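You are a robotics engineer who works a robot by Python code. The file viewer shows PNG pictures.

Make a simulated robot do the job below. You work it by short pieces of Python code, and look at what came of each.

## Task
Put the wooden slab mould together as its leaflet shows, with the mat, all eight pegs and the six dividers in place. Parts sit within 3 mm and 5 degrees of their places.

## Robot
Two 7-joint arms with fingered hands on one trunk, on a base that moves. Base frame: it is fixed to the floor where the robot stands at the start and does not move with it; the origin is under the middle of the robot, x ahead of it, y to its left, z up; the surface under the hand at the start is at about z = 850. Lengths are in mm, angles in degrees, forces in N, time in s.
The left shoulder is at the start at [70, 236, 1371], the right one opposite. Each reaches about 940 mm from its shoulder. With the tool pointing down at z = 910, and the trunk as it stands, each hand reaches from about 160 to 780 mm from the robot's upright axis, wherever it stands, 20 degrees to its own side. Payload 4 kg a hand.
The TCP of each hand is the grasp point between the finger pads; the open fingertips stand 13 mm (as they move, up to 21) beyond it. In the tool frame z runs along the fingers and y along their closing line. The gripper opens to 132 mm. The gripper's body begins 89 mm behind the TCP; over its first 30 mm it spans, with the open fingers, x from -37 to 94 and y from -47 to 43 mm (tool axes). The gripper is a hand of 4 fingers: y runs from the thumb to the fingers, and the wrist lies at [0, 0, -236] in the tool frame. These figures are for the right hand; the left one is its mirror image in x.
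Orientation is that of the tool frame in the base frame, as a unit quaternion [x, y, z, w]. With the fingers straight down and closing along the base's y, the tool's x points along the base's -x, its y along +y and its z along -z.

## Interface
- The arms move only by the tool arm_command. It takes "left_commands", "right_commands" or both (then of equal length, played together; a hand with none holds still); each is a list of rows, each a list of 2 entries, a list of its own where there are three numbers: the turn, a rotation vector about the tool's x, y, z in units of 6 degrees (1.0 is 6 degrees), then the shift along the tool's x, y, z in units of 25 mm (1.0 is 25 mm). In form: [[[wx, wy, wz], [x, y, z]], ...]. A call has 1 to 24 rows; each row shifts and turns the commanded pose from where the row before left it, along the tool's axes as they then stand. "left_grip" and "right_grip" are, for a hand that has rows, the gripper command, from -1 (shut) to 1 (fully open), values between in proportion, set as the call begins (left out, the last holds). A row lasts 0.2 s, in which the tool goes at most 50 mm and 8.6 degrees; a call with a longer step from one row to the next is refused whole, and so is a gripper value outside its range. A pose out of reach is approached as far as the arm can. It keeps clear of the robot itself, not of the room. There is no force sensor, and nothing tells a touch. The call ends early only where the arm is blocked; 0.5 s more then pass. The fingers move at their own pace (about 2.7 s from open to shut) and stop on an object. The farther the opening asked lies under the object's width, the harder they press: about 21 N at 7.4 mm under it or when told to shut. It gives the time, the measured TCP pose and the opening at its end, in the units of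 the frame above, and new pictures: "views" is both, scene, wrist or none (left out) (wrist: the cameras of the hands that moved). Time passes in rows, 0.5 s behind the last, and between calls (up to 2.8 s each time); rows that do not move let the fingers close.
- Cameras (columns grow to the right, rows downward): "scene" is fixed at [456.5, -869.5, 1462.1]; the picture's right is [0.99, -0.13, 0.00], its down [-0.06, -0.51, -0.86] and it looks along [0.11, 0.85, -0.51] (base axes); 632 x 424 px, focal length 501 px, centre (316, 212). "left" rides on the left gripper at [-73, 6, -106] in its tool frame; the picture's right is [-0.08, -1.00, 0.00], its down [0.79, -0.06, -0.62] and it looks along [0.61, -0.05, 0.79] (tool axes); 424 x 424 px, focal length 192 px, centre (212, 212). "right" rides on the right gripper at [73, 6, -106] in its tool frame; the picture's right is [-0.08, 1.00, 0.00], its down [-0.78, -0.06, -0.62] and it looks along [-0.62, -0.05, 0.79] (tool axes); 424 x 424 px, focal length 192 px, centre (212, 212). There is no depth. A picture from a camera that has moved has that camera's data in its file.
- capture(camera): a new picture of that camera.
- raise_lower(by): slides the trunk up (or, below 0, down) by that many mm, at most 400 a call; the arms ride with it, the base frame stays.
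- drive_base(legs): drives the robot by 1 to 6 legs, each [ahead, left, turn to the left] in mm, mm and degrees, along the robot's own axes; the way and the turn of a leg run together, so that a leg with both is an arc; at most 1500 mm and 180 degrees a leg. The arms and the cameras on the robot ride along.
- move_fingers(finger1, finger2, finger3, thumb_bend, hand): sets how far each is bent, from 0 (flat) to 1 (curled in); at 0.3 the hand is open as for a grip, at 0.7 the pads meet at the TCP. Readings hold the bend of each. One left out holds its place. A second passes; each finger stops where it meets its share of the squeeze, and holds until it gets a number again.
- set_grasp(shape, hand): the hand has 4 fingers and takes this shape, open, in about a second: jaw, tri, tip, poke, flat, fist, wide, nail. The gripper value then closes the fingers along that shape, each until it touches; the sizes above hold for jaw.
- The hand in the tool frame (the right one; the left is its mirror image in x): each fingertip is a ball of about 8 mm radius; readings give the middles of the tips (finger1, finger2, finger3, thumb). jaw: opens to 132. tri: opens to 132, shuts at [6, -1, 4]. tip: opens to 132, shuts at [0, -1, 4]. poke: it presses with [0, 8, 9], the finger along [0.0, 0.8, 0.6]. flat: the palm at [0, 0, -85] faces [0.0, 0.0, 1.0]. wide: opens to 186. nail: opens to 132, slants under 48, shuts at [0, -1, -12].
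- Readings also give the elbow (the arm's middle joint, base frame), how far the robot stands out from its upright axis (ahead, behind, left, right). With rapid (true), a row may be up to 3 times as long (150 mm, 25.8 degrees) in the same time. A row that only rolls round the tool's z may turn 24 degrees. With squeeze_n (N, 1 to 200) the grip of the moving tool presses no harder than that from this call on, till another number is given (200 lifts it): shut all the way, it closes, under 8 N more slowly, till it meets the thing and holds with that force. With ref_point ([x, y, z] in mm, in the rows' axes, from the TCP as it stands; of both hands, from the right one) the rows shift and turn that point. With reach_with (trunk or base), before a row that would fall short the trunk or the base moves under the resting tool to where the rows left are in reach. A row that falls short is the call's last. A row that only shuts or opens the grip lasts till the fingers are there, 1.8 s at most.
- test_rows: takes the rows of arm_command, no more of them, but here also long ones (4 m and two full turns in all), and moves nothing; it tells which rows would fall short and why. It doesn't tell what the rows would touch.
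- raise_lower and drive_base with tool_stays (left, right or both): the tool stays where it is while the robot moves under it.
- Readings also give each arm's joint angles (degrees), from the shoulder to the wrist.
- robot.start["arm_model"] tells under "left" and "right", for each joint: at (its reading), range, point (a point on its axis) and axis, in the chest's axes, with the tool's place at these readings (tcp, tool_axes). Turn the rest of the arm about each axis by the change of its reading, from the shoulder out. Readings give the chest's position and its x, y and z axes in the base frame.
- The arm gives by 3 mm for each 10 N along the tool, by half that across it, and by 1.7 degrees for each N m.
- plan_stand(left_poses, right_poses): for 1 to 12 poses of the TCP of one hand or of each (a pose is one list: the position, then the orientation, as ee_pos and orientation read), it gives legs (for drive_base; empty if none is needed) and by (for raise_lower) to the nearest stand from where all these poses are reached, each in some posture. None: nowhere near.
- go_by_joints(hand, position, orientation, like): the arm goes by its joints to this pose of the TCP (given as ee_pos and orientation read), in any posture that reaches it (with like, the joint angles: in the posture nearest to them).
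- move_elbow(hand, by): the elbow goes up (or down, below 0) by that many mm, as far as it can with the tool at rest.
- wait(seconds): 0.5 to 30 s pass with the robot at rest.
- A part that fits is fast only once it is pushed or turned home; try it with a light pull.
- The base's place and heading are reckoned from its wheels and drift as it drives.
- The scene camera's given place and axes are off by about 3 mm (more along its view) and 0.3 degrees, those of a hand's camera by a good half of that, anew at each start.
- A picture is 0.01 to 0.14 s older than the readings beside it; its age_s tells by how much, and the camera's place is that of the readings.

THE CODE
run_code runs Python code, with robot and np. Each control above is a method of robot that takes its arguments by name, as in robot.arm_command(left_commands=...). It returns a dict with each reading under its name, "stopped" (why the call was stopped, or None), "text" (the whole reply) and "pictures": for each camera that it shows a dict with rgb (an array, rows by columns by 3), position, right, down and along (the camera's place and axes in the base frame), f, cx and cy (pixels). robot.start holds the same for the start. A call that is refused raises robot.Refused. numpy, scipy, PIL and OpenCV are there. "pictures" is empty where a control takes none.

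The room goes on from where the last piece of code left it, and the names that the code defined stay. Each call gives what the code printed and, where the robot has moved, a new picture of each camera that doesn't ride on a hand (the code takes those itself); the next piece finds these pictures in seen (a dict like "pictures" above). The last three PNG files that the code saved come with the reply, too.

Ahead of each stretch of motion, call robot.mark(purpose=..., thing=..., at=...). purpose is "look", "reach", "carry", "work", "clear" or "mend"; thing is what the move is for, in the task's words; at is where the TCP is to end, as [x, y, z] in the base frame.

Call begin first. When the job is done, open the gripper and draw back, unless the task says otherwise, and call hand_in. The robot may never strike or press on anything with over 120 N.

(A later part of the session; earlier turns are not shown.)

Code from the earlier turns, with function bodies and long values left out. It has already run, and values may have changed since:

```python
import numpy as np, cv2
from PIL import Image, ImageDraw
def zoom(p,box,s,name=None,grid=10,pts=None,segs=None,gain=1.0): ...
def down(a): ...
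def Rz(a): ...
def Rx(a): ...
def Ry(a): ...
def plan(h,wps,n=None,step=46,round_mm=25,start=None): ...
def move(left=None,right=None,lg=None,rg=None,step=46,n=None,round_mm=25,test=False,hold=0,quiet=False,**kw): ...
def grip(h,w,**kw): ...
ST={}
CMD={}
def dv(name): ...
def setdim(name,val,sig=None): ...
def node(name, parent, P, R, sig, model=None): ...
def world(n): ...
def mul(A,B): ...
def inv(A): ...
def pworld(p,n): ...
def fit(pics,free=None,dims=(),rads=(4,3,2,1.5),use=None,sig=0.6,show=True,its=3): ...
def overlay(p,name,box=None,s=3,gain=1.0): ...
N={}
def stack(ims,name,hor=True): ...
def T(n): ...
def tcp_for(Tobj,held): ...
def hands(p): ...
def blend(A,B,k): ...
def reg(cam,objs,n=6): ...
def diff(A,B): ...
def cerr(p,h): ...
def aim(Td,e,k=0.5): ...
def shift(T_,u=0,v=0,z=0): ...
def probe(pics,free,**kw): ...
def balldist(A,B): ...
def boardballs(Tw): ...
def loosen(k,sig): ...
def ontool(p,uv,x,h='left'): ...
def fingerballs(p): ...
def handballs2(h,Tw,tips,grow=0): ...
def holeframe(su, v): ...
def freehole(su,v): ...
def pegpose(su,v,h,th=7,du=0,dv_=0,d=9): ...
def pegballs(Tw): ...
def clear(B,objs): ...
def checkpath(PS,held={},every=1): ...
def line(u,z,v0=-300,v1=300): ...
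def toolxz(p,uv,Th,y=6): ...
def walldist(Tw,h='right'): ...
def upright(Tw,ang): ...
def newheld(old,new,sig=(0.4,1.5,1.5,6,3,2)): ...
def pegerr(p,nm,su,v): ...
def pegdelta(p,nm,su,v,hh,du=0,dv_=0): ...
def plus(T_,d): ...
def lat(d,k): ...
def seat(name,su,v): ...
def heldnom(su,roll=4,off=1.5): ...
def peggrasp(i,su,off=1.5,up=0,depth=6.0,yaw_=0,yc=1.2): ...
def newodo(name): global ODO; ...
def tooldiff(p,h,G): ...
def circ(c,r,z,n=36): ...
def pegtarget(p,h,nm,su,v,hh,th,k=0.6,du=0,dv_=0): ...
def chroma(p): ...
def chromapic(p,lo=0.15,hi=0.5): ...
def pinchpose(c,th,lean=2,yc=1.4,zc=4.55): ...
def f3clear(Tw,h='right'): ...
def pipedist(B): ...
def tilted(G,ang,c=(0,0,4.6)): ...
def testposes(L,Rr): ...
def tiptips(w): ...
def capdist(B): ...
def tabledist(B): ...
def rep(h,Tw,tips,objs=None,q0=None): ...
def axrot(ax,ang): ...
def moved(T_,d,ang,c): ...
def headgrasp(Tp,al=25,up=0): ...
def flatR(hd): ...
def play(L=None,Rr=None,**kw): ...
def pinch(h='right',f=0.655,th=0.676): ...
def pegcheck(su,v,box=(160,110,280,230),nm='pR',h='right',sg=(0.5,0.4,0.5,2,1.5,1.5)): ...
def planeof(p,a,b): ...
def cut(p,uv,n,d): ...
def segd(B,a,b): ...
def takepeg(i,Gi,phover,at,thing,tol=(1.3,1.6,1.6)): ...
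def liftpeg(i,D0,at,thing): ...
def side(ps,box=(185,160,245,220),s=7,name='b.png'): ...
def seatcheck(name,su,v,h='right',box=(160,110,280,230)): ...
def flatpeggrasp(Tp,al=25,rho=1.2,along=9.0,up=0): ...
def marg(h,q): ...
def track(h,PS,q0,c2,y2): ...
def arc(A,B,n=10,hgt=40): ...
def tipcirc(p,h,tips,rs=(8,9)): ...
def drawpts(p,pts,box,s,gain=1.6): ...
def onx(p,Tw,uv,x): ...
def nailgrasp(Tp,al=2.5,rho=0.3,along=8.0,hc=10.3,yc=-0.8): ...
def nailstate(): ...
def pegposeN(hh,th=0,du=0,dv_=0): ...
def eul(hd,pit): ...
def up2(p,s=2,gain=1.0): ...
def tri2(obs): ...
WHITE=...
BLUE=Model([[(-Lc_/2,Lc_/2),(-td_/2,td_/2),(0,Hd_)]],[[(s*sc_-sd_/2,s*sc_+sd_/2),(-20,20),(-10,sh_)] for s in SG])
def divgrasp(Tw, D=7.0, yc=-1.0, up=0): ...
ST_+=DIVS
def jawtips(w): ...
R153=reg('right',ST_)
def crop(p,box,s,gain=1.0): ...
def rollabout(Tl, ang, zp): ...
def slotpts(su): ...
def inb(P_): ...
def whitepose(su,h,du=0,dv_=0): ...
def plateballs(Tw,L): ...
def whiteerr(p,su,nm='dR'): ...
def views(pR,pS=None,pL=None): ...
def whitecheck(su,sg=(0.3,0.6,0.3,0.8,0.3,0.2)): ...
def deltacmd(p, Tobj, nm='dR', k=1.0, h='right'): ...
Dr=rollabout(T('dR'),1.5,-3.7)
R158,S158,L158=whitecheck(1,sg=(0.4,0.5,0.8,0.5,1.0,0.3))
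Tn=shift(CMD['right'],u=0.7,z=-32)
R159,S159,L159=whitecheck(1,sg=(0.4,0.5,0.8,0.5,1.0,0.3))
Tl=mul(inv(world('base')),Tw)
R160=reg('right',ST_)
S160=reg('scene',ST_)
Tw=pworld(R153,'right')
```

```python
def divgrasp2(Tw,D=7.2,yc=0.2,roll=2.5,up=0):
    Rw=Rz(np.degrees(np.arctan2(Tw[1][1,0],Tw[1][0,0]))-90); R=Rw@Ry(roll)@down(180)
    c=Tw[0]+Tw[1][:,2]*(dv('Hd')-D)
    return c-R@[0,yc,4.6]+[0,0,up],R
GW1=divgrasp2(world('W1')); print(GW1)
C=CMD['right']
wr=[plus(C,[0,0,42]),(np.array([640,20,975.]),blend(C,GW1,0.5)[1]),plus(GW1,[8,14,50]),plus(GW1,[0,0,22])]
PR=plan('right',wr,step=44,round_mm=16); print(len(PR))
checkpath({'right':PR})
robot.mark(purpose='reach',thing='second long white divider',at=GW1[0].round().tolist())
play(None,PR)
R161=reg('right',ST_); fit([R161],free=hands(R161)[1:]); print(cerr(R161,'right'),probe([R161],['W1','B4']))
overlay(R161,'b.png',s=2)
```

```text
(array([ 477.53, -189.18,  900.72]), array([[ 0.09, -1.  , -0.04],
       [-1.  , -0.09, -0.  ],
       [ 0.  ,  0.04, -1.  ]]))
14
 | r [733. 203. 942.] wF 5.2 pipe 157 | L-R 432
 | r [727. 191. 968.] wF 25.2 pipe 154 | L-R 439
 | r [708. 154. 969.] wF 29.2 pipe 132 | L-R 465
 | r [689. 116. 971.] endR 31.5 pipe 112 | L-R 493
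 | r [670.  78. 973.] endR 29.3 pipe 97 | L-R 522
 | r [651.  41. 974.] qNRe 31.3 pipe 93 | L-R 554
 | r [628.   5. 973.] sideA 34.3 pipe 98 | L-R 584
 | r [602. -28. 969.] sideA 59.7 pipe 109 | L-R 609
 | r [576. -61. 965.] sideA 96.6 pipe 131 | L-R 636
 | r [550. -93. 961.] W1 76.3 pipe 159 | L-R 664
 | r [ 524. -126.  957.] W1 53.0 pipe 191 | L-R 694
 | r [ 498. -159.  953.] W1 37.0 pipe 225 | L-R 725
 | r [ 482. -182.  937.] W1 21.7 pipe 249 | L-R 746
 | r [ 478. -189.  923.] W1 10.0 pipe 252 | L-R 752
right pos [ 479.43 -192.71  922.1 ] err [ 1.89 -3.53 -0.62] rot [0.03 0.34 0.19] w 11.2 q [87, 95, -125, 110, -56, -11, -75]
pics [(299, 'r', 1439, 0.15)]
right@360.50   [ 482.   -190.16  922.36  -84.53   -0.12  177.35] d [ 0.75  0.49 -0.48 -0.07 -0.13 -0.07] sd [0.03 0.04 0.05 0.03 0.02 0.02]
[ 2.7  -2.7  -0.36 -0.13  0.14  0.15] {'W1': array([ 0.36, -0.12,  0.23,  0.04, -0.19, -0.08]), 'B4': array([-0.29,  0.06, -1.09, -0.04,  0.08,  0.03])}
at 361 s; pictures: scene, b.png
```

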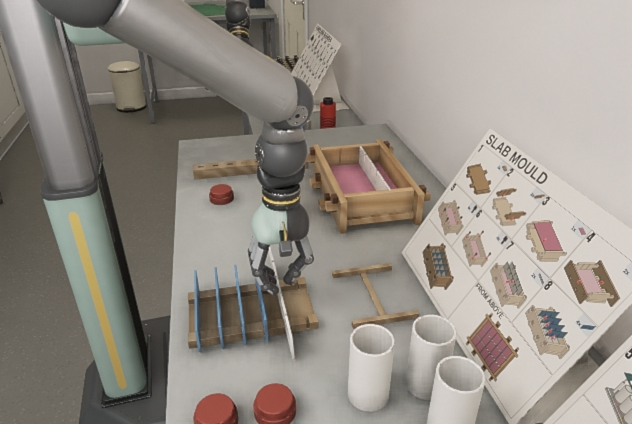

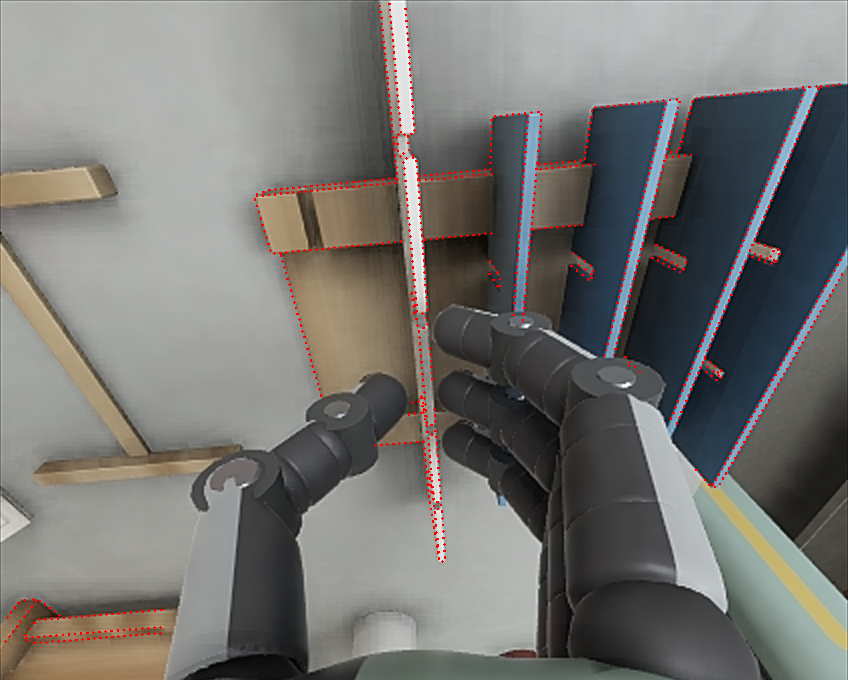

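```python
G=aim(GW1,cerr(R161,'right'),0.55)
move(right=[plus(G,[0,0,15]),plus(G,[0,0,6]),G],n=3,round_mm=0)
R162=reg('right',ST_); fit([R162],free=hands(R162)[1:],show=False); print(diff(pworld(R162,'right'),GW1),probe([R162],['W1','B4']),ST['right_fingertips'])
Dh=mul(inv(pworld(R162,'right')),world('W1')); print(Dh)
overlay(R162,'b.png',s=2)
```

```text
right pos [ 476.24 -190.1   901.  ] err [ 0.19 -2.4   0.08] rot [-0.12  0.33  0.28] w 11.2 q [84, 92, -127, 108, -51, -12, -75]
[ 0.27  0.37  0.64 -0.1   0.19  0.16] {'W1': array([ 0.43, -0.25,  0.34,  0.05, -0.24, -0.06]), 'B4': array([-0.19,  0.05, -1.4 ,  0.01, -1.17, -0.04])} [[22.3, 13.6, 5.7], [-0.3, 13.2, 5.2], [-23.0, 14.6, 5.0], [-0.3, -15.1, 3.1]]
(array([ 0.38, -3.99, 45.66]), array([[-1.  , -0.  , -0.  ],
       [-0.  ,  0.99,  0.11],
       [ 0.  ,  0.11, -0.99]]))
at 362 s; pictures: scene, b.png
```

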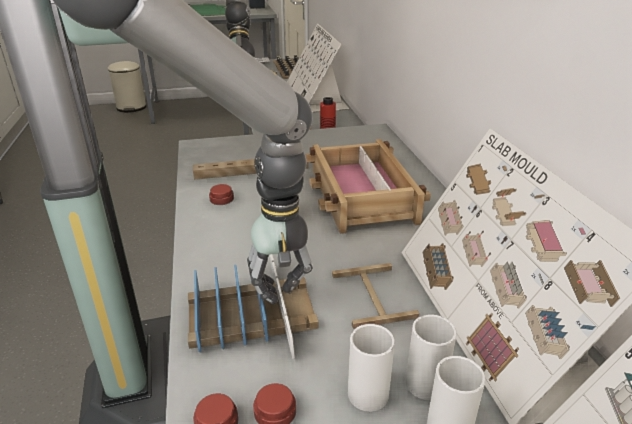

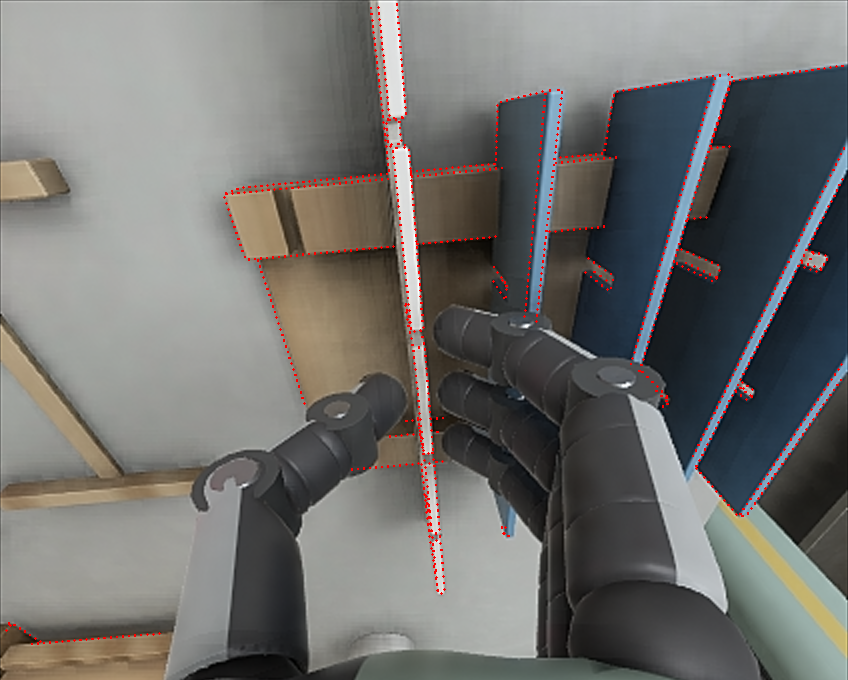

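```python
grip('right',0)
robot.mark(purpose='carry',thing='long white divider into the near slots of the end boards',at=[680,199,926])
C=CMD['right']
move(right=[plus(C,[-0.5,0,10]),plus(C,[-0.5,0,30]),plus(C,[6,0,62])],n=5,round_mm=0)
print(ST['right_fingertips'],ST['right_gripper_width'])
ST_.remove('W1')
node('dR','right',Dh[0]+[0,0.2,-0.8],Dh[1],[1.0,2,1.0,2,1,1],WHITE)
R163=reg('right',ST_+['dR']); S163=reg('scene',ST_+['dR'])
fit([R163],free=hands(R163)[1:],show=False)
fit([R163,S163],free=['dR'],rads=(2,1.5,1.2))
ims=[]
for p,box,s in ((R163,(175,0,225,110),8),(R163,(195,195,245,305),8),(S163,(255,205,325,340),6)):
    overlay(p,'a.png',box=box,s=s); ims.append(Image.open('a.png').copy())
stack(ims,'a.png')
```

```text
right pos [ 476.14 -190.2   901.2 ] err [ 0.09 -2.5   0.28] rot [-0.05  0.42  0.28] w 1.4 q [84, 93, -127, 108, -51, -12, -75]
  tips [[23.1, 7.4, 5.1], [0.1, 6.9, 6.0], [-23.0, 8.0, 3.3], [-0.4, -9.7, 3.3]]
right pos [ 481.65 -187.52  962.5 ] err [-0.4   0.17 -0.42] rot [-0.12  0.17  0.28] w 1.0 q [88, 99, -117, 115, -65, -11, -73]
[[22.9, 6.5, 5.1], [0.1, 6.9, 6.0], [-23.0, 8.0, 3.3], [-0.3, -8.7, 3.2]] 1.0
pics [(301, 'r', 1243, 0.12), (302, 's', 1268, 0.18)]
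dR             [  0.79  -3.67  44.35 179.22   0.57 174.93] d [ 0.41  0.12 -0.51 -1.21 -0.6  -0.94] sd [0.51 0.16 0.52 0.22 0.27 0.07]
at 364 s; pictures: scene, a.png
```

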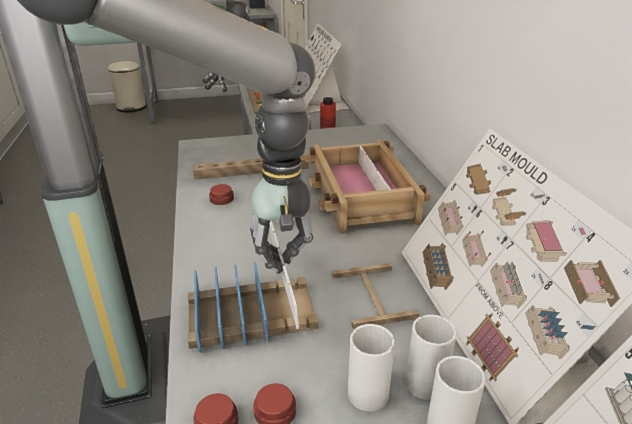

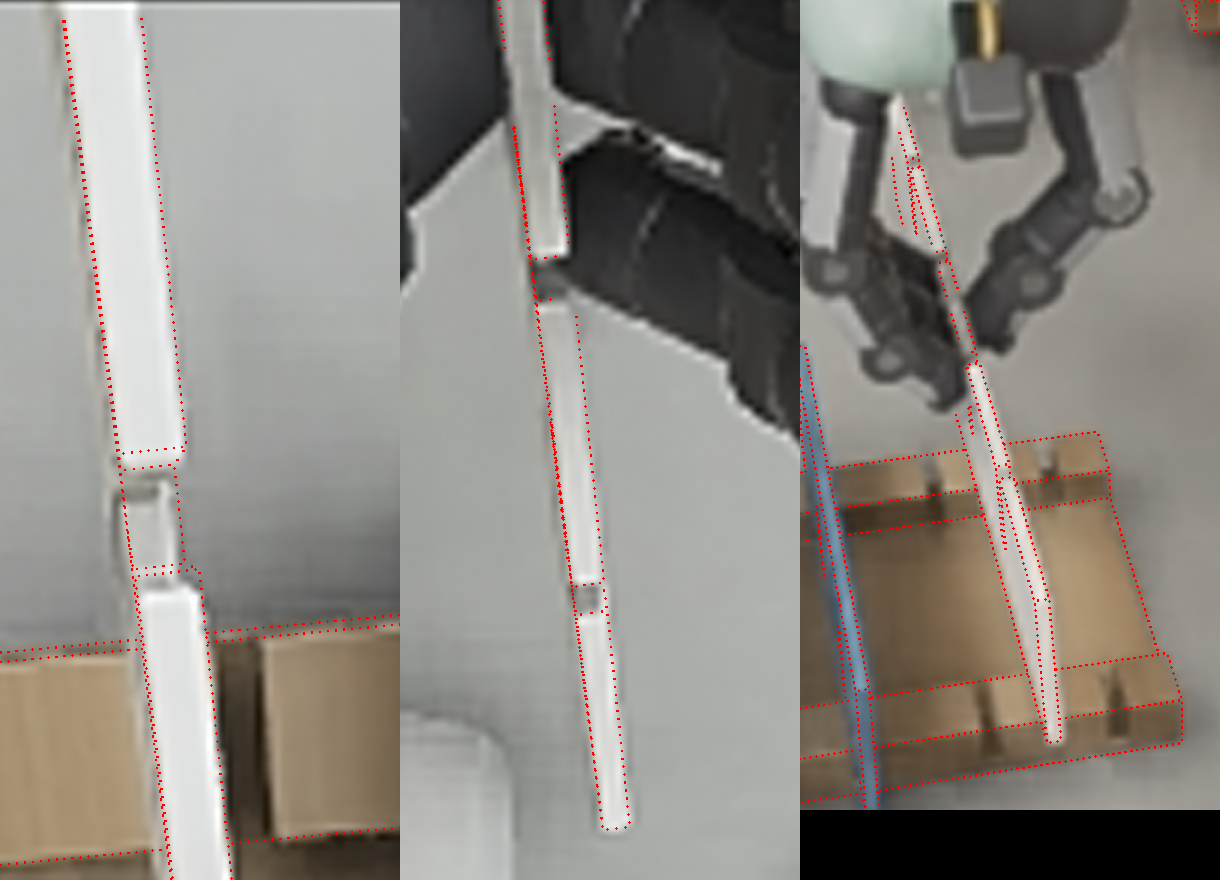

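```python
setdim('pb',72.95,0.3); setdim('pa',24.32,0.2)
Dr=rollabout(T('dR'),1.1,-3.5); N['dR']['P'],N['dR']['R']=Dr
Tt=tcp_for(whitepose(-1,8),'dR'); print(Tt[0])
C=CMD['right']
wr=[(C[0]+[30,12,28],blend(C,Tt,0.2)[1]),(np.array([640,-10,1000.]),blend(C,Tt,0.8)[1]),plus(Tt,[0,0,16])]
PR=plan('right',wr,step=34,round_mm=22)+[plus(Tt,[0,0,6]),Tt]; print(len(PR))
for P_ in PR:
    B=handballs2('right',P_,ST['right_fingertips']); Bp=plateballs(mul(P_,T('dR')),dv('Lw'))
    print(P_[0].round(),clear(B,ST_),'plate',clear(Bp,ST_),'pipe %.0f %.0f'%(pipedist(Bp),pipedist(B)))
testposes(None,PR+[plus(Tt,[0,0,-58])])
```

```text
[679.74 201.19 982.45]
18
[ 491. -184.  971.] B4 65.5 plate B4 52.5 pipe 158 249
[ 509. -175.  987.] B4 89.2 plate rack 75.0 pipe 147 240
[ 531. -152.  992.] B4 108.2 plate rack 80.2 pipe 124 217
[ 550. -126.  994.] rack 114.2 plate rack 84.7 pipe 102 194
[ 570. -101.  995.] rack 121.0 plate endR 62.9 pipe 85 173
[590. -75. 996.] sideA 112.5 plate qNRe 37.0 pipe 74 155
[609. -50. 998.] sideA 88.4 plate qNRe 22.5 pipe 73 140
[629. -24. 999.] sideA 70.5 plate qNRe 21.8 pipe 82 129
[ 643.    5. 1000.] sideA 60.8 plate endR 25.6 pipe 92 119
[ 649.   36. 1000.] sideA 57.1 plate endR 25.3 pipe 100 106
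[655.  68. 999.] endR 56.3 plate endR 25.1 pipe 108 100
[661. 100. 999.] endR 57.2 plate endR 24.8 pipe 116 101
[667. 131. 999.] sideA 61.5 plate endR 24.6 pipe 125 108
[673. 163. 999.] sideA 64.9 plate endR 24.3 pipe 133 116
[677. 189. 999.] sideA 68.1 plate endR 24.2 pipe 139 124
[680. 201. 998.] wF 69.2 plate endL 24.0 pipe 143 130
[680. 201. 988.] wF 61.0 plate endL 14.1 pipe 143 125
[680. 201. 982.] wF 56.2 plate endL 8.2 pipe 143 123
every row is in reach
at 364 s; pictures: scene
```

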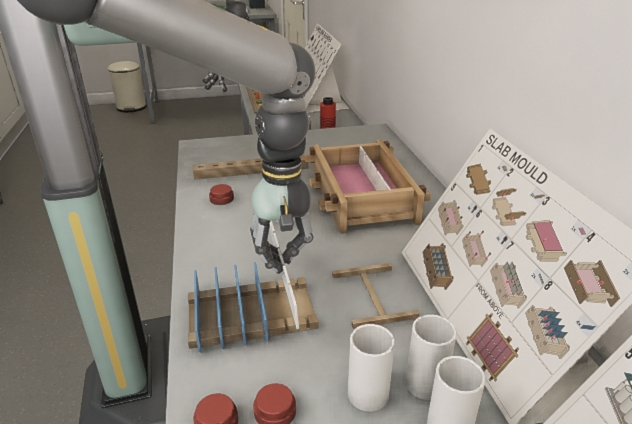

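```python
play(None,PR)
R164,S164,L164=whitecheck(-1,sg=(0.6,0.8,0.6,0.7,0.6,0.4))
def views2(pR,pS=None,pL=None):
    ims=[]
    for p,box,s in ((pR,(175,0,225,110),8),(pR,(195,195,245,305),8),(pS,(335,130,390,220),9),(pL,(295,195,340,250),14)):
        if p is None: continue
        overlay(p,'a.png',box=box,s=s); ims.append(Image.open('a.png').copy())
    stack(ims,'a.png')
views2(R164,S164,L164)
```

```text
right pos [681.18 200.09 982.9 ] err [ 1.44 -1.11  0.45] rot [-0.06 -0.06 -0.04] w 1.1 q [91, 27, -115, 87, -68, 7, -24]
in hand [ 0.82 -4.33 44.44] roll 5.68 pitch -0.40 cerr [ 0.63  0.55 -1.04 -0.07 -0.13  0.13]
corner L: du -1.33 h 6.54 | corner R: du 2.32 h 7.24 | dv 0.41 | top leans +u 0.34 deg
[[22.9, 6.5, 5.1], [0.1, 6.9, 6.0], [-23.0, 8.0, 3.3], [-0.3, -8.7, 3.2]]
at 369 s; pictures: scene, a.png
```

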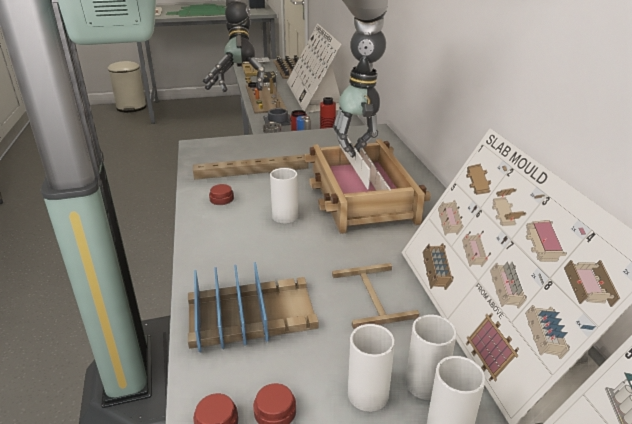

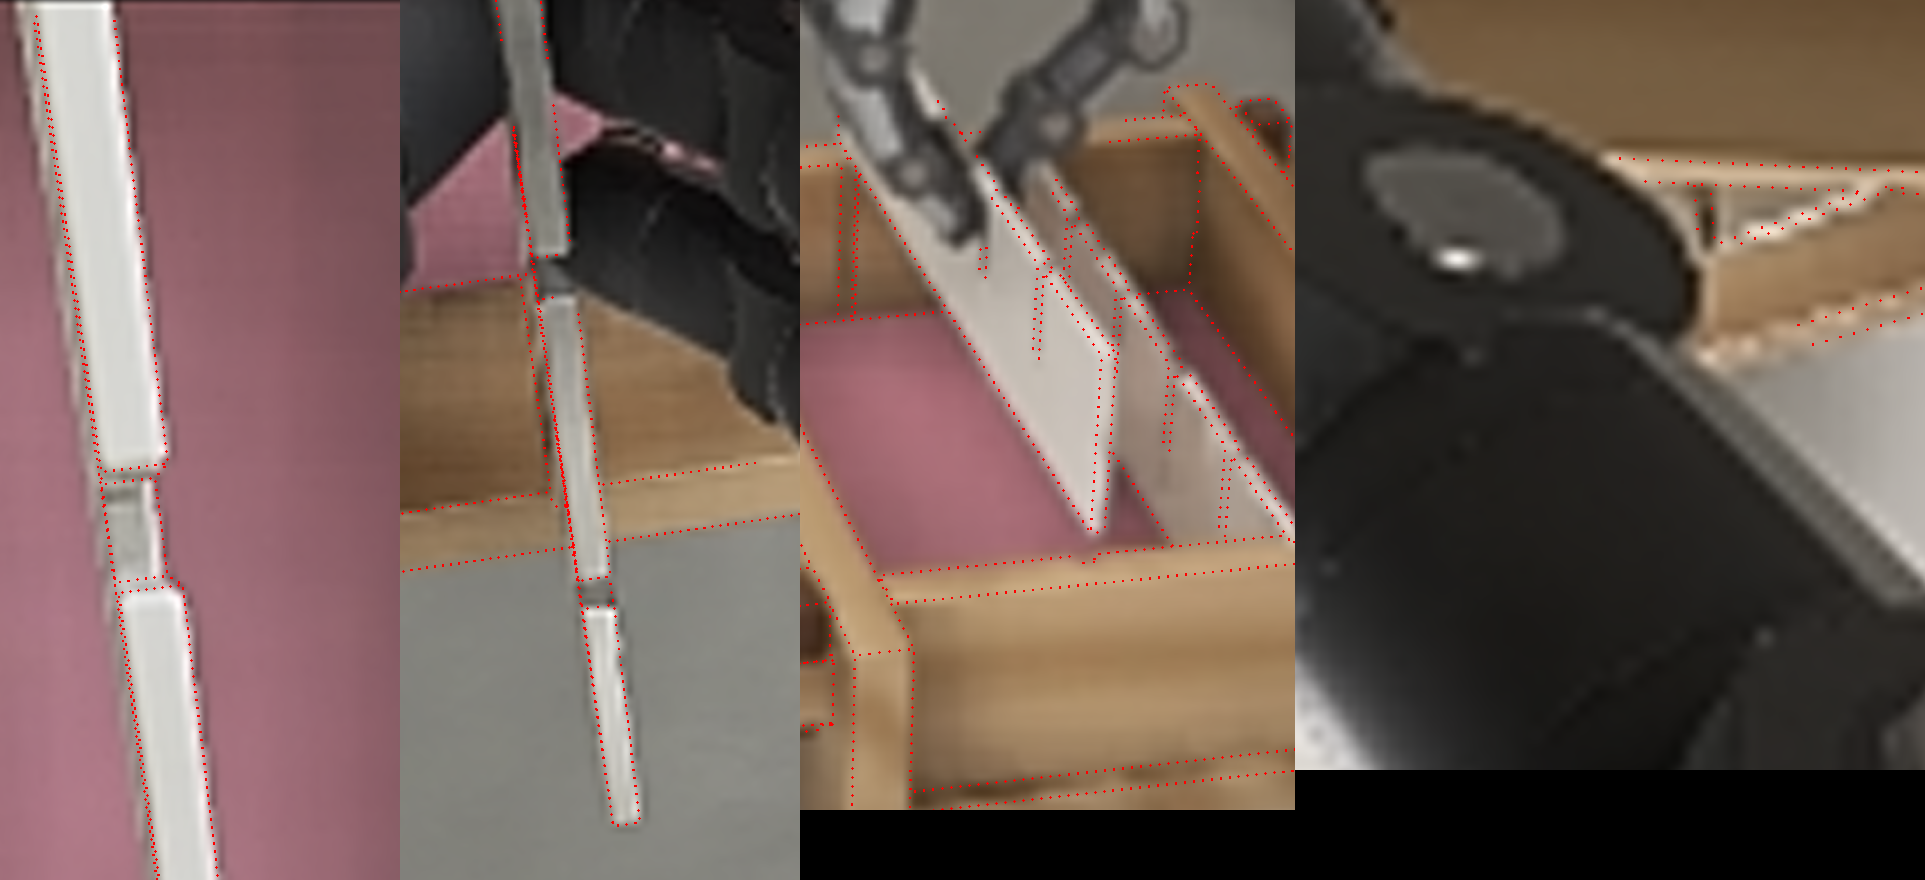

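```python
from scipy.optimize import least_squares
def px1(p,P_):
    d=np.atleast_2d(P_)-p['position']; z=d@p['along']; return np.c_[p['cx']+p['f']*(d@p['right'])/z,p['cy']+p['f']*(d@p['down'])/z]
def linecol(p,Tw,y,z,rows,L):
    uv=px1(p,np.array([Tw[0]+Tw[1]@[x,y,z] for x in (-L/4,L/4)])); k=(uv[1,0]-uv[0,0])/(uv[1,1]-uv[0,1]); return uv[0,0]+k*(np.array(rows)+0.5-uv[0,1])
def outline(p,nm,rows,L,col='white'):
    Tw=pworld(p,nm); im=np.array(p['rgb'],float); t2=dv('td')/2; H_=dv('Hd')
    cl=np.minimum(linecol(p,Tw,-t2,H_,rows,L),linecol(p,Tw,t2,H_,rows,L)); cr=np.maximum(linecol(p,Tw,-t2,H_,rows,L),linecol(p,Tw,t2,H_,rows,L))
    out=[]
    for r_,a,b in zip(rows,cl,cr):
        row=im[r_]; c=(row[:,0]-row[:,1]) if col=='white' else (row[:,0]-row[:,2]); res=[]
        for e,sg in ((a,-1),(b,1)):
            i0=int(round(e-0.5-sg*1.5)); xs=np.arange(i0,i0+sg*11,sg); v=c[xs]; bg=np.mean(v[-2:]); fg=min(v[:2].mean(),v[:5].min()+2)
            if bg-fg<20: res.append(np.nan); continue
            fr=np.clip((bg-v[:-2])/(bg-fg),0,1); res.append(xs[0]+0.5-sg*0.5+sg*fr.sum())
        out.append(res)
    return np.array(out),cl,cr
rows=list(range(14,54,2))+list(range(80,146,2))
for p in (R158,):
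    pass
o,cl,cr=outline(R164,'dR',rows,dv('Lw'))
print(np.c_[rows,o[:,0]-cl,o[:,1]-cr][::4].round(2))
Tw=pworld(R164,'dR')
for ang in (0,1,2):
    Tr=mul(pworld(R164,'right'),rollabout(T('dR'),ang,-3.5)); bl=np.minimum(linecol(R164,Tr,-dv('td')/2,0,rows,247),linecol(R164,Tr,dv('td')/2,0,rows,247)); print(ang,np.nanmean(o[:,0]-bl).round(2))
print(np.array(R164['rgb'])[30,176:196])
```

```text
[[ 14.    -2.19   0.6 ]
 [ 22.    -2.07   0.49]
 [ 30.    -1.71   0.44]
 [ 38.    -1.87   0.32]
 [ 46.    -1.83   0.43]
 [ 80.    -1.65   0.67]
 [ 88.    -1.64   0.52]
 [ 96.    -1.59   0.47]
 [104.    -1.44   0.4 ]
 [112.    -1.56   0.37]
 [120.    -1.44   0.4 ]
 [128.    -1.54   0.42]
 [136.    -1.48   0.53]
 [144.    -1.38   0.65]]
0 -1.37
1 -0.08
2 1.22
[[148.83 102.   109.83]
 [149.67 102.83 111.  ]
 [149.5  102.33 111.33]
 [148.67 102.33 110.67]
 [145.5  104.   109.83]
 [141.17 111.67 111.33]
 [154.67 139.67 132.83]
 [168.17 162.67 153.5 ]
 [209.5  207.67 200.17]
 [216.67 216.5  211.17]
 [213.33 213.5  209.  ]
 [213.   213.33 208.83]
 [214.67 215.   210.17]
 [213.17 213.5  209.67]
 [220.17 219.83 217.17]
 [233.67 229.83 227.83]
 [213.5  197.33 196.83]
 [126.67  93.17  96.67]
 [144.5  100.17 107.  ]
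 [148.   100.5  108.5 ]]
at 369 s; pictures: none, as the robot has not moved
```

```python
def fixroll(p,nm='dR',L=247,col='white',rows=rows):
    o,cl,cr=outline(p,nm,rows,L,col); bias=np.nanmedian(o[:,1]-cr); bias=np.clip(bias,0.2,0.6)
    ztop=(T(nm)[0]+T(nm)[1][:,2]*dv('Hd')); e=[]
    def rl(ang): c=ztop; Rr=Rx(ang); return c+Rr@(T(nm)[0]-c),Rr@T(nm)[1]
    for ang in (0,2):
        Tr=mul(pworld(p,'right'),rl(ang)); bl=np.minimum(linecol(p,Tr,-dv('td')/2,0,rows,L),linecol(p,Tr,dv('td')/2,0,rows,L)); e.append(np.nanmedian(o[:,0]+bias-bl))
    a=-2*e[0]/(e[1]-e[0]); sl=np.nanmedian(o[:,0]+bias-cl)
    print('sliver %.2f px, right bias %.2f, roll change %.2f'%(sl,np.nanmedian(o[:,1]-cr),a))
    if sl<-0.4: N[nm]['P'],N[nm]['R']=rl(a)
fixroll(R164); whiteerr(R164,-1)
move(right=[deltacmd(R164,whitepose(-1,2.5),k=0.6)],n=2)
R165,S165,L165=whitecheck(-1,sg=(0.3,0.5,0.3,0.1,0.3,0.3)); fixroll(R165); whiteerr(R165,-1); views2(R165,S165)
```

```text
sliver -1.32 px, right bias 0.32, roll change 0.80
corner L: du -0.68 h 6.50 | corner R: du 3.00 h 7.28 | dv 0.41 | top leans +u -0.45 deg
right pos [679.49 200.6  978.2 ] err [ 0.25 -0.22  0.55] rot [-0.29  0.09  0.44] w 1.1 q [90, 26, -115, 86, -68, 7, -24]
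in hand [ 0.77 -4.94 44.43] roll 6.43 pitch -0.38 cerr [ 0.83  0.68 -0.05 -0.2  -0.01  0.4 ]
corner L: du -0.35 h 2.71 | corner R: du 1.09 h 3.36 | dv 0.24 | top leans +u 0.12 deg
[[22.9, 6.5, 5.1], [0.1, 6.9, 6.0], [-23.0, 8.0, 3.3], [-0.3, -8.7, 3.2]]
sliver -1.27 px, right bias 0.35, roll change 0.04
corner L: du -0.32 h 2.70 | corner R: du 1.13 h 3.36 | dv 0.24 | top leans +u 0.08 deg
at 370 s; pictures: scene, a.png
```

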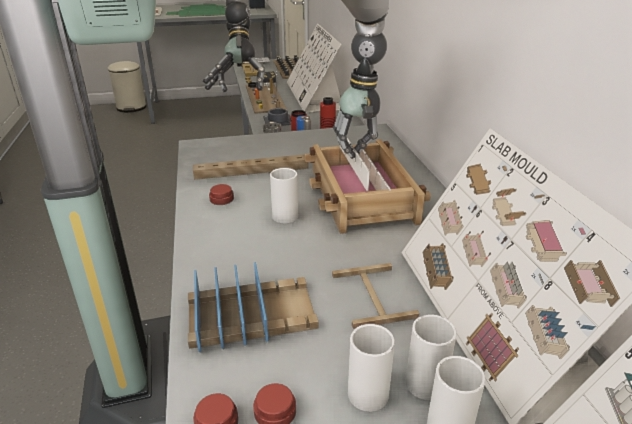

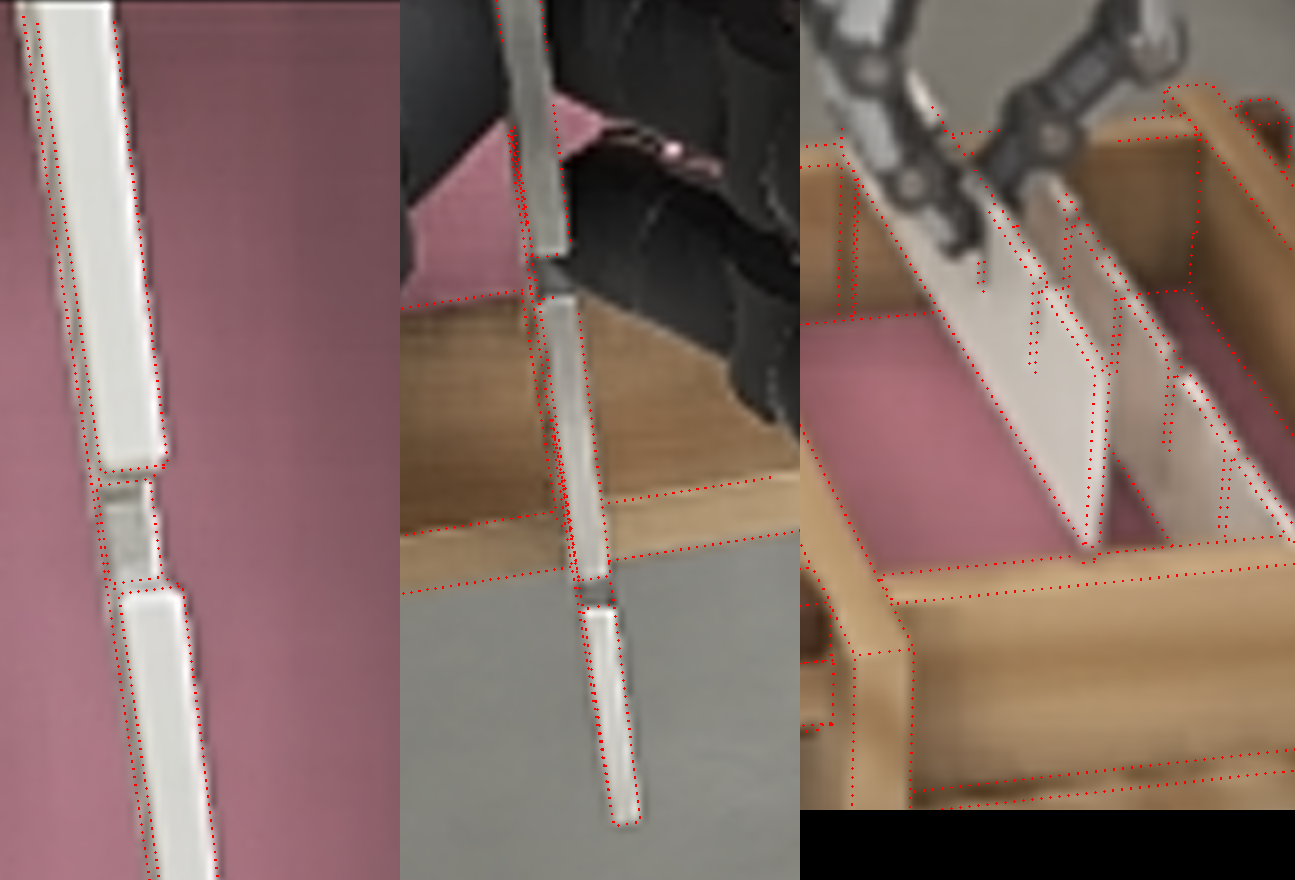

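```python
T1=deltacmd(R165,whitepose(-1,1.5),k=0.8); T2=deltacmd(R165,whitepose(-1,-3),k=0.8); print(diff(T2,CMD['right']))
robot.mark(purpose='work',thing='long white divider: slide it down the near slots',at=[680,201,926])
move(right=[T1,T2],n=3,round_mm=0)
R166,S166,L166=whitecheck(-1,sg=(0.4,0.8,0.8,0.1,1.0,0.4)); fixroll(R166); whiteerr(R166,-1); views2(R166,S166)
```

```text
[-0.27 -0.26 -6.04  0.12 -0.07 -0.26]
right pos [679.28 200.5  970.9 ] err [ 0.31 -0.06 -0.71] rot [-0.27  0.17  0.12] w 1.1 q [89, 26, -115, 86, -68, 7, -24]
in hand [ 0.67 -4.95 44.6 ] roll 6.44 pitch -0.34 cerr [ 0.21  0.86 -0.73 -0.36  0.12  0.2 ]
corner L: du -0.62 h -4.31 | corner R: du -0.56 h -3.41 | dv 0.30 | top leans +u 0.18 deg
[[22.9, 6.5, 5.1], [0.1, 6.9, 6.0], [-23.0, 8.0, 3.3], [-0.3, -8.7, 3.2]]
sliver -1.33 px, right bias 0.40, roll change 0.14
corner L: du -0.51 h -4.32 | corner R: du -0.44 h -3.40 | dv 0.30 | top leans +u 0.04 deg
at 371 s; pictures: scene, a.png
```

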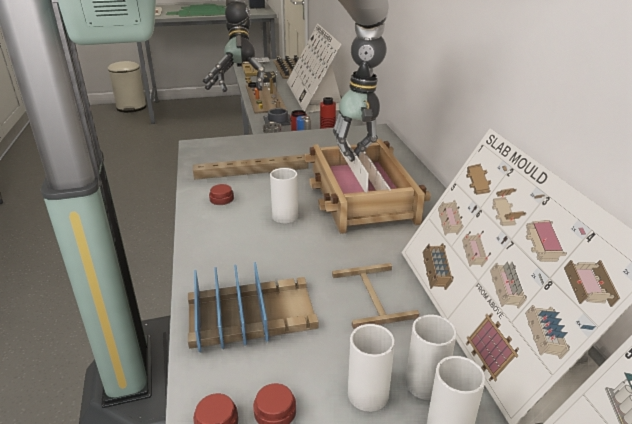

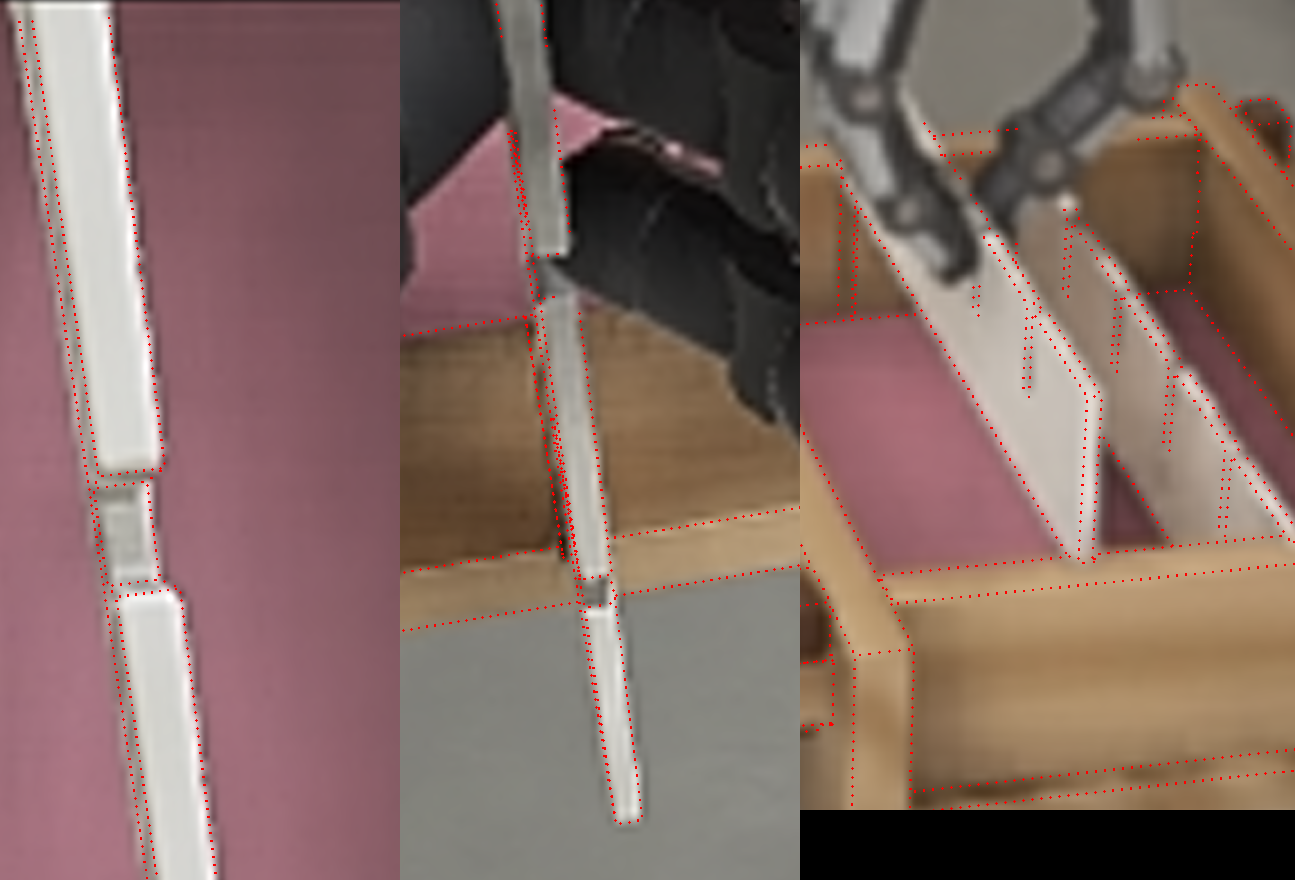

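```python
Tn=shift(CMD['right'],u=0.3,z=-45.3)
B=handballs2('right',Tn,jawtips(11)); print([clear(B[i*18:i*18+18],[k for k in ST_ if k!='matB']) for i in range(4)])
move(right=[shift(CMD['right'],u=0.3,z=-8),shift(CMD['right'],u=0.3,z=-39),Tn],n=7,round_mm=0)
R167,S167,L167=whitecheck(-1,sg=(0.4,0.8,0.8,0.3,1.0,0.4))
Dd=whiteerr(R167,-1)
if Dd[0][2]<-46.5:
    robot.mark(purpose='clear',thing='long white divider in the near slots',at=[680,201,975])
    grip('right',11)
    Tw=whitepose(-1,-48.8); Tl=mul(inv(world('base')),Tw); node('wN','base',Tl[0],Tl[1],[0.6,1,1.5,0.4,1.2,0.3],WHITE); ST_.append('wN')
    R168=reg('right',ST_); S168=reg('scene',ST_); fit([R168],free=hands(R168)[1:],show=False); fit([R168,S168,R160],free=['wN','wF'],rads=(2,1.5,1.2)); whiteerr(R168,-1,'wN'); whiteerr(R168,1,'wF')
    overlay(R168,'a.png',s=2)
```

```text
['sideA 20.7', 'sideA 21.3', 'sideA 21.9', 'wF 12.6']
right pos [678.59 200.6  926.8 ] err [-0.69  0.02  0.49] rot [-0.35  0.08  0.13] w 1.1 q [85, 24, -117, 81, -64, 5, -26]
in hand [ 0.64 -4.98 44.3 ] roll 6.50 pitch -0.63 cerr [-0.03  0.67  0.39 -0.38  0.15  0.15]
corner L: du -0.42 h -47.62 | corner R: du -0.58 h -47.88 | dv 0.14 | top leans +u 0.14 deg
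[[22.9, 6.5, 5.1], [0.1, 6.9, 6.0], [-23.0, 8.0, 3.3], [-0.3, -8.7, 3.2]]
corner L: du -0.42 h -47.62 | corner R: du -0.58 h -47.88 | dv 0.14 | top leans +u 0.14 deg
right pos [678.39 200.7  926.6 ] err [-0.89  0.12  0.29] rot [-0.35  0.08  0.13] w 10.6 q [85, 24, -117, 81, -64, 5, -26]
  tips [[23.3, 13.3, 5.4], [0.1, 12.3, 5.5], [-23.2, 11.9, 4.8], [0.3, -14.7, 2.6]]
pics [(315, 'r', 1337, 0.21), (316, 's', 1249, 0.18), (297, 'r', 961, 0.17)]
wN             [-27.81   0.39  31.66  89.71  -0.16   0.16] d [-0.43  0.18  0.93  0.16  0.16 -0.07] sd [0.23 0.52 0.57 0.29 0.29 0.04]
wF             [26.36 -0.33 31.14 89.81 -0.08  0.19] d [-0.23 -0.32  0.89  0.08  0.19  0.03] sd [0.05 0.06 0.09 0.07 0.05 0.03]
corner L: du -0.28 h -47.52 | corner R: du -0.57 h -48.22 | dv 0.18 | top leans +u 0.16 deg
corner L: du -0.29 h -48.13 | corner R: du -0.16 h -48.49 | dv -0.32 | top leans +u 0.19 deg
at 374 s; pictures: scene, a.png
```

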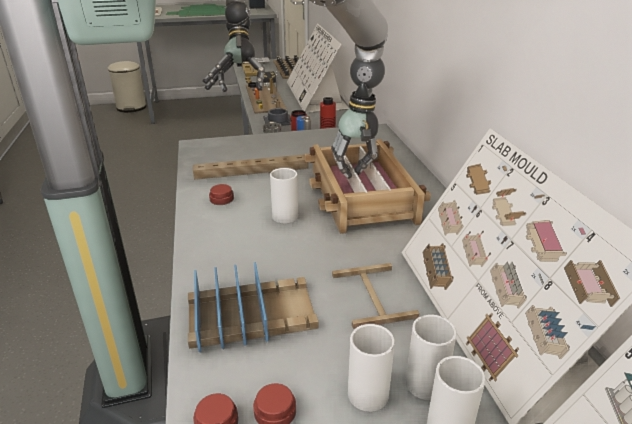

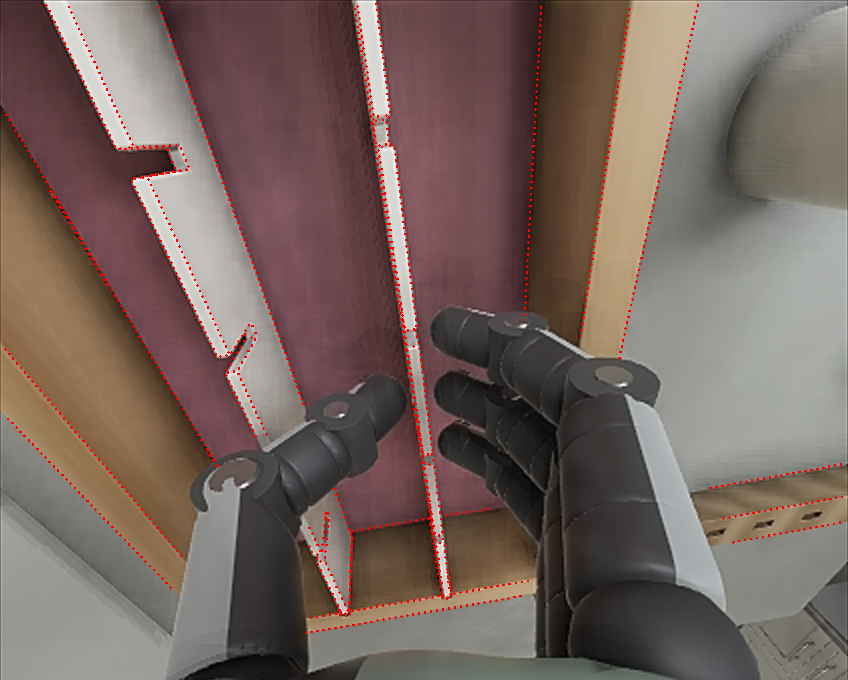

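```python
def goblue(k):
    G=divgrasp2(world(k),D=7.2,yc=0.0,roll=4.5)
    C=CMD['right']
    wr=[plus(C,[0,0,968-C[0][2]+6]),(np.array([615,0,975.]),blend(C,G,0.55)[1]),plus(G,[10,16,52]),plus(G,[0,0,22])]
    PR=plan('right',wr,step=45,round_mm=16); print(len(PR))
    print([clear(handballs2('right',P_,ST['right_fingertips']),ST_) for P_ in PR]); print([round(pipedist(handballs2('right',P_,ST['right_fingertips']))) for P_ in PR])
    testposes(None,PR+[G])
    return G,PR
GB4,PR=goblue('B4')
robot.mark(purpose='reach',thing='blue cross divider',at=GB4[0].round().tolist())
play(None,PR)
def hoverfit(k,nb):
    p=reg('right',ST_); fit([p],free=hands(p)[1:],show=False)
    for n_ in [k]+nb: loosen(n_,[0.5,0.7,0.4,0.2,3,0.4])
    fit([p],free=hands(p)[1:]+[k]+nb,rads=(3,2,1.5,1.2)); print(cerr(p,'right'),ST['right_fingertips'])
    overlay(p,'b.png',s=2); return p
R169=hoverfit('B4',['B3'])
```

```text
14
['wN 6.1', 'wN 31.1', 'wN 31.2', 'sideA 32.9', 'qNRe 29.6', 'qNRe 30.6', 'sideA 48.1', 'sideA 80.6', 'rack 92.0', 'B4 81.5', 'B4 56.5', 'B4 39.5', 'B4 21.7', 'B4 10.2']
[106, 111, 94, 79, 72, 79, 96, 111, 135, 165, 198, 234, 255, 258]
every row is in reach
right pos [ 443.23 -192.43  924.3 ] err [-0.82  0.16  1.54] rot [-0.04 -0.04 -0.18] w 9.7 q [86, 100, -124, 114, -59, -13, -75]
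pics [(317, 'r', 998, 0.15)]
right@377.00   [ 447.24 -192.01  925.07  -84.99   -0.31  175.57] d [ 1.91 -0.46 -0.   -0.2  -0.06 -0.02] sd [0.08 0.06 0.06 0.04 0.04 0.03]
B4             [18.2  -0.12  5.28 89.88 -0.03 -0.36] d [ 0.21  0.08  0.16  0.02  0.2  -0.03] sd [0.43 0.22 0.38 0.19 0.53 0.06]
B3             [-17.96  -0.03   5.09  89.88  -0.07  -0.45] d [ 0.11 -0.02 -0.14  0.01 -0.14  0.07] sd [0.22 0.13 0.38 0.17 0.23 0.14]
[ 1.42 -0.96  2.31 -0.3  -0.1  -0.2 ] [[23.3, 13.3, 5.4], [-0.5, 12.9, 5.1], [-23.3, 13.7, 5.6], [-0.4, -16.0, 4.8]]
at 377 s; pictures: scene, b.png
```

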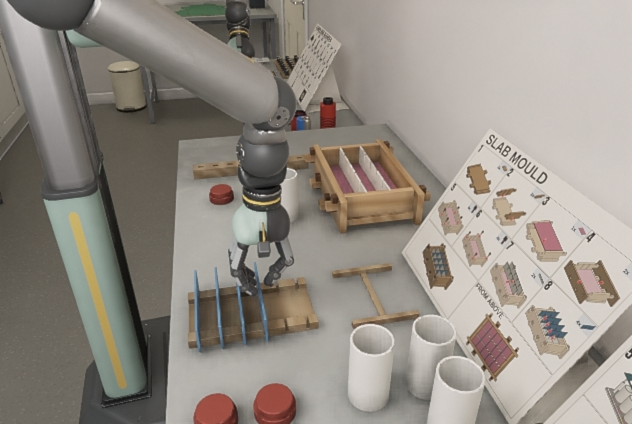

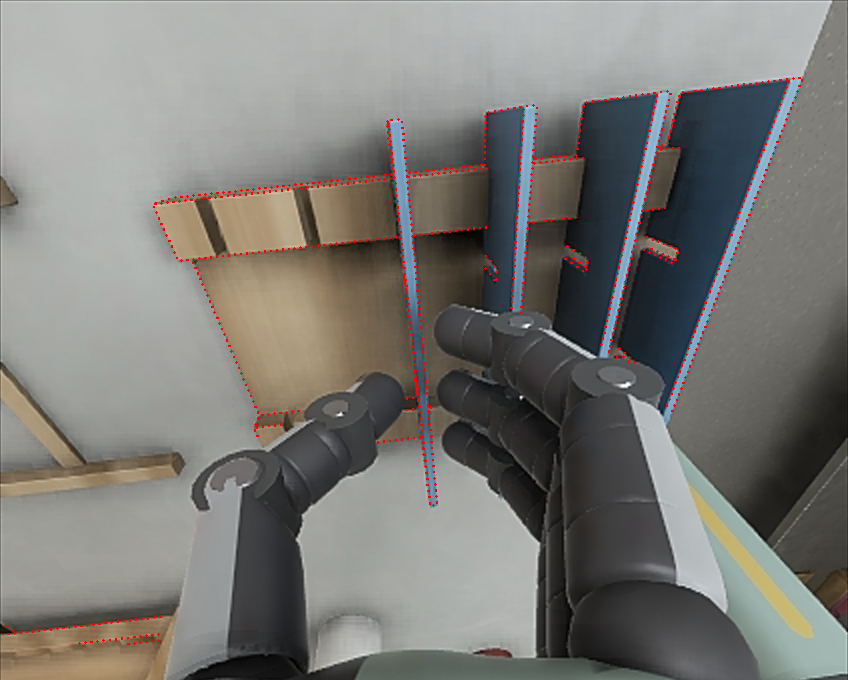

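```python
def takeblue(k,ph_,at):
    G0=divgrasp2(world(k),D=7.2,yc=0.0,roll=4.5); G=aim(G0,cerr(ph_,'right'),0.55)
    move(right=[plus(G,[0,0,15]),plus(G,[0,0,6]),G],n=3,round_mm=0)
    p=reg('right',ST_); fit([p],free=hands(p)[1:],show=False); e=diff(pworld(p,'right'),G0); print('off',e,probe([p],[k]),ST['right_fingertips'])
    Dh=mul(inv(pworld(p,'right')),world(k)); print(Dh[0]); overlay(p,'b.png',s=1)
    if abs(e[0])>2.2 or abs(e[1])>3 or abs(e[2])>2.2: print('not closed'); return p,None,Dh
    return (p,)+liftblue(k,Dh,at)
def liftblue(k,Dh,at):
    grip('right',0)
    robot.mark(purpose='carry',thing='blue cross divider onto the white dividers',at=at)
    C=CMD['right']
    move(right=[plus(C,[0,0,10]),plus(C,[0,0,30]),plus(C,[6,2,62])],n=5,round_mm=0)
    print(ST['right_fingertips'],ST['right_gripper_width'])
    ST_.remove(k)
    Dr=rollabout(Dh,6-np.degrees(Dh[1][1,2]),4.5)
    node('dR','right',Dr[0]+[0,0.5,-0.8],Dr[1],[1.0,2,1.0,2,1,1],BLUE)
    q=reg('right',ST_+['dR']); s_=reg('scene',ST_+['dR'])
    fit([q],free=hands(q)[1:],show=False); fit([q,s_],free=['dR'],rads=(2.5,2,1.5,1.2))
    c=px1(s_,pworld(s_,'dR')[0])[0].astype(int); ims=[]
    for p,box,s in ((q,(175,30,225,140),8),(q,(195,180,245,290),8),(s_,(c[0]-30,c[1]-65,c[0]+30,c[1]+45),8)):
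        overlay(p,'a.png',box=tuple(int(b) for b in box),s=s); ims.append(Image.open('a.png').copy())
    stack(ims,'a.png'); return q,Dh
R170,R171,Dh=takeblue('B4',R169,[701,274,940])
```

```text
right pos [ 443.42 -193.73  898.8 ] err [-0.19 -1.77 -0.85] rot [-0.21 -0.1  -0.27] w 9.7 q [81, 96, -126, 111, -51, -13, -75]
off [-0.3   0.21 -1.88 -0.25 -0.18 -0.23] {'B4': array([-0.19, -0.02, -0.14,  0.01,  0.03, -0.02])} [[23.3, 13.3, 5.4], [-0.5, 12.9, 5.1], [-23.3, 13.7, 5.6], [-0.4, -16.0, 4.8]]
[ 0.01 -3.46 43.22]
right pos [ 443.42 -193.73  898.7 ] err [-0.19 -1.77 -0.95] rot [-0.21 -0.1  -0.27] w 0.4 q [81, 96, -126, 111, -51, -13, -75]
  tips [[22.7, 8.3, 4.4], [0.1, 7.6, 4.6], [-23.0, 8.2, 4.9], [0.3, -9.1, 3.2]]
right pos [ 448.75 -188.66  961.4 ] err [-0.86  1.31 -0.25] rot [-0.21 -0.1  -0.27] w 0.6 q [84, 102, -115, 118, -65, -12, -73]
[[22.7, 8.3, 4.4], [0.1, 7.6, 4.6], [-22.7, 6.3, 5.2], [0.4, -8.2, 2.4]] 0.6
pics [(319, 'r', 808, 0.25), (320, 's', 1228, 0.17)]
dR             [  -0.32   -4.09   43.22 -179.78    0.9   173.22] d [-0.33 -0.25  0.81  0.77 -0.63  0.49] sd [0.37 0.1  0.69 0.1  0.48 0.05]
at 381 s; pictures: scene, b.png, a.png
```

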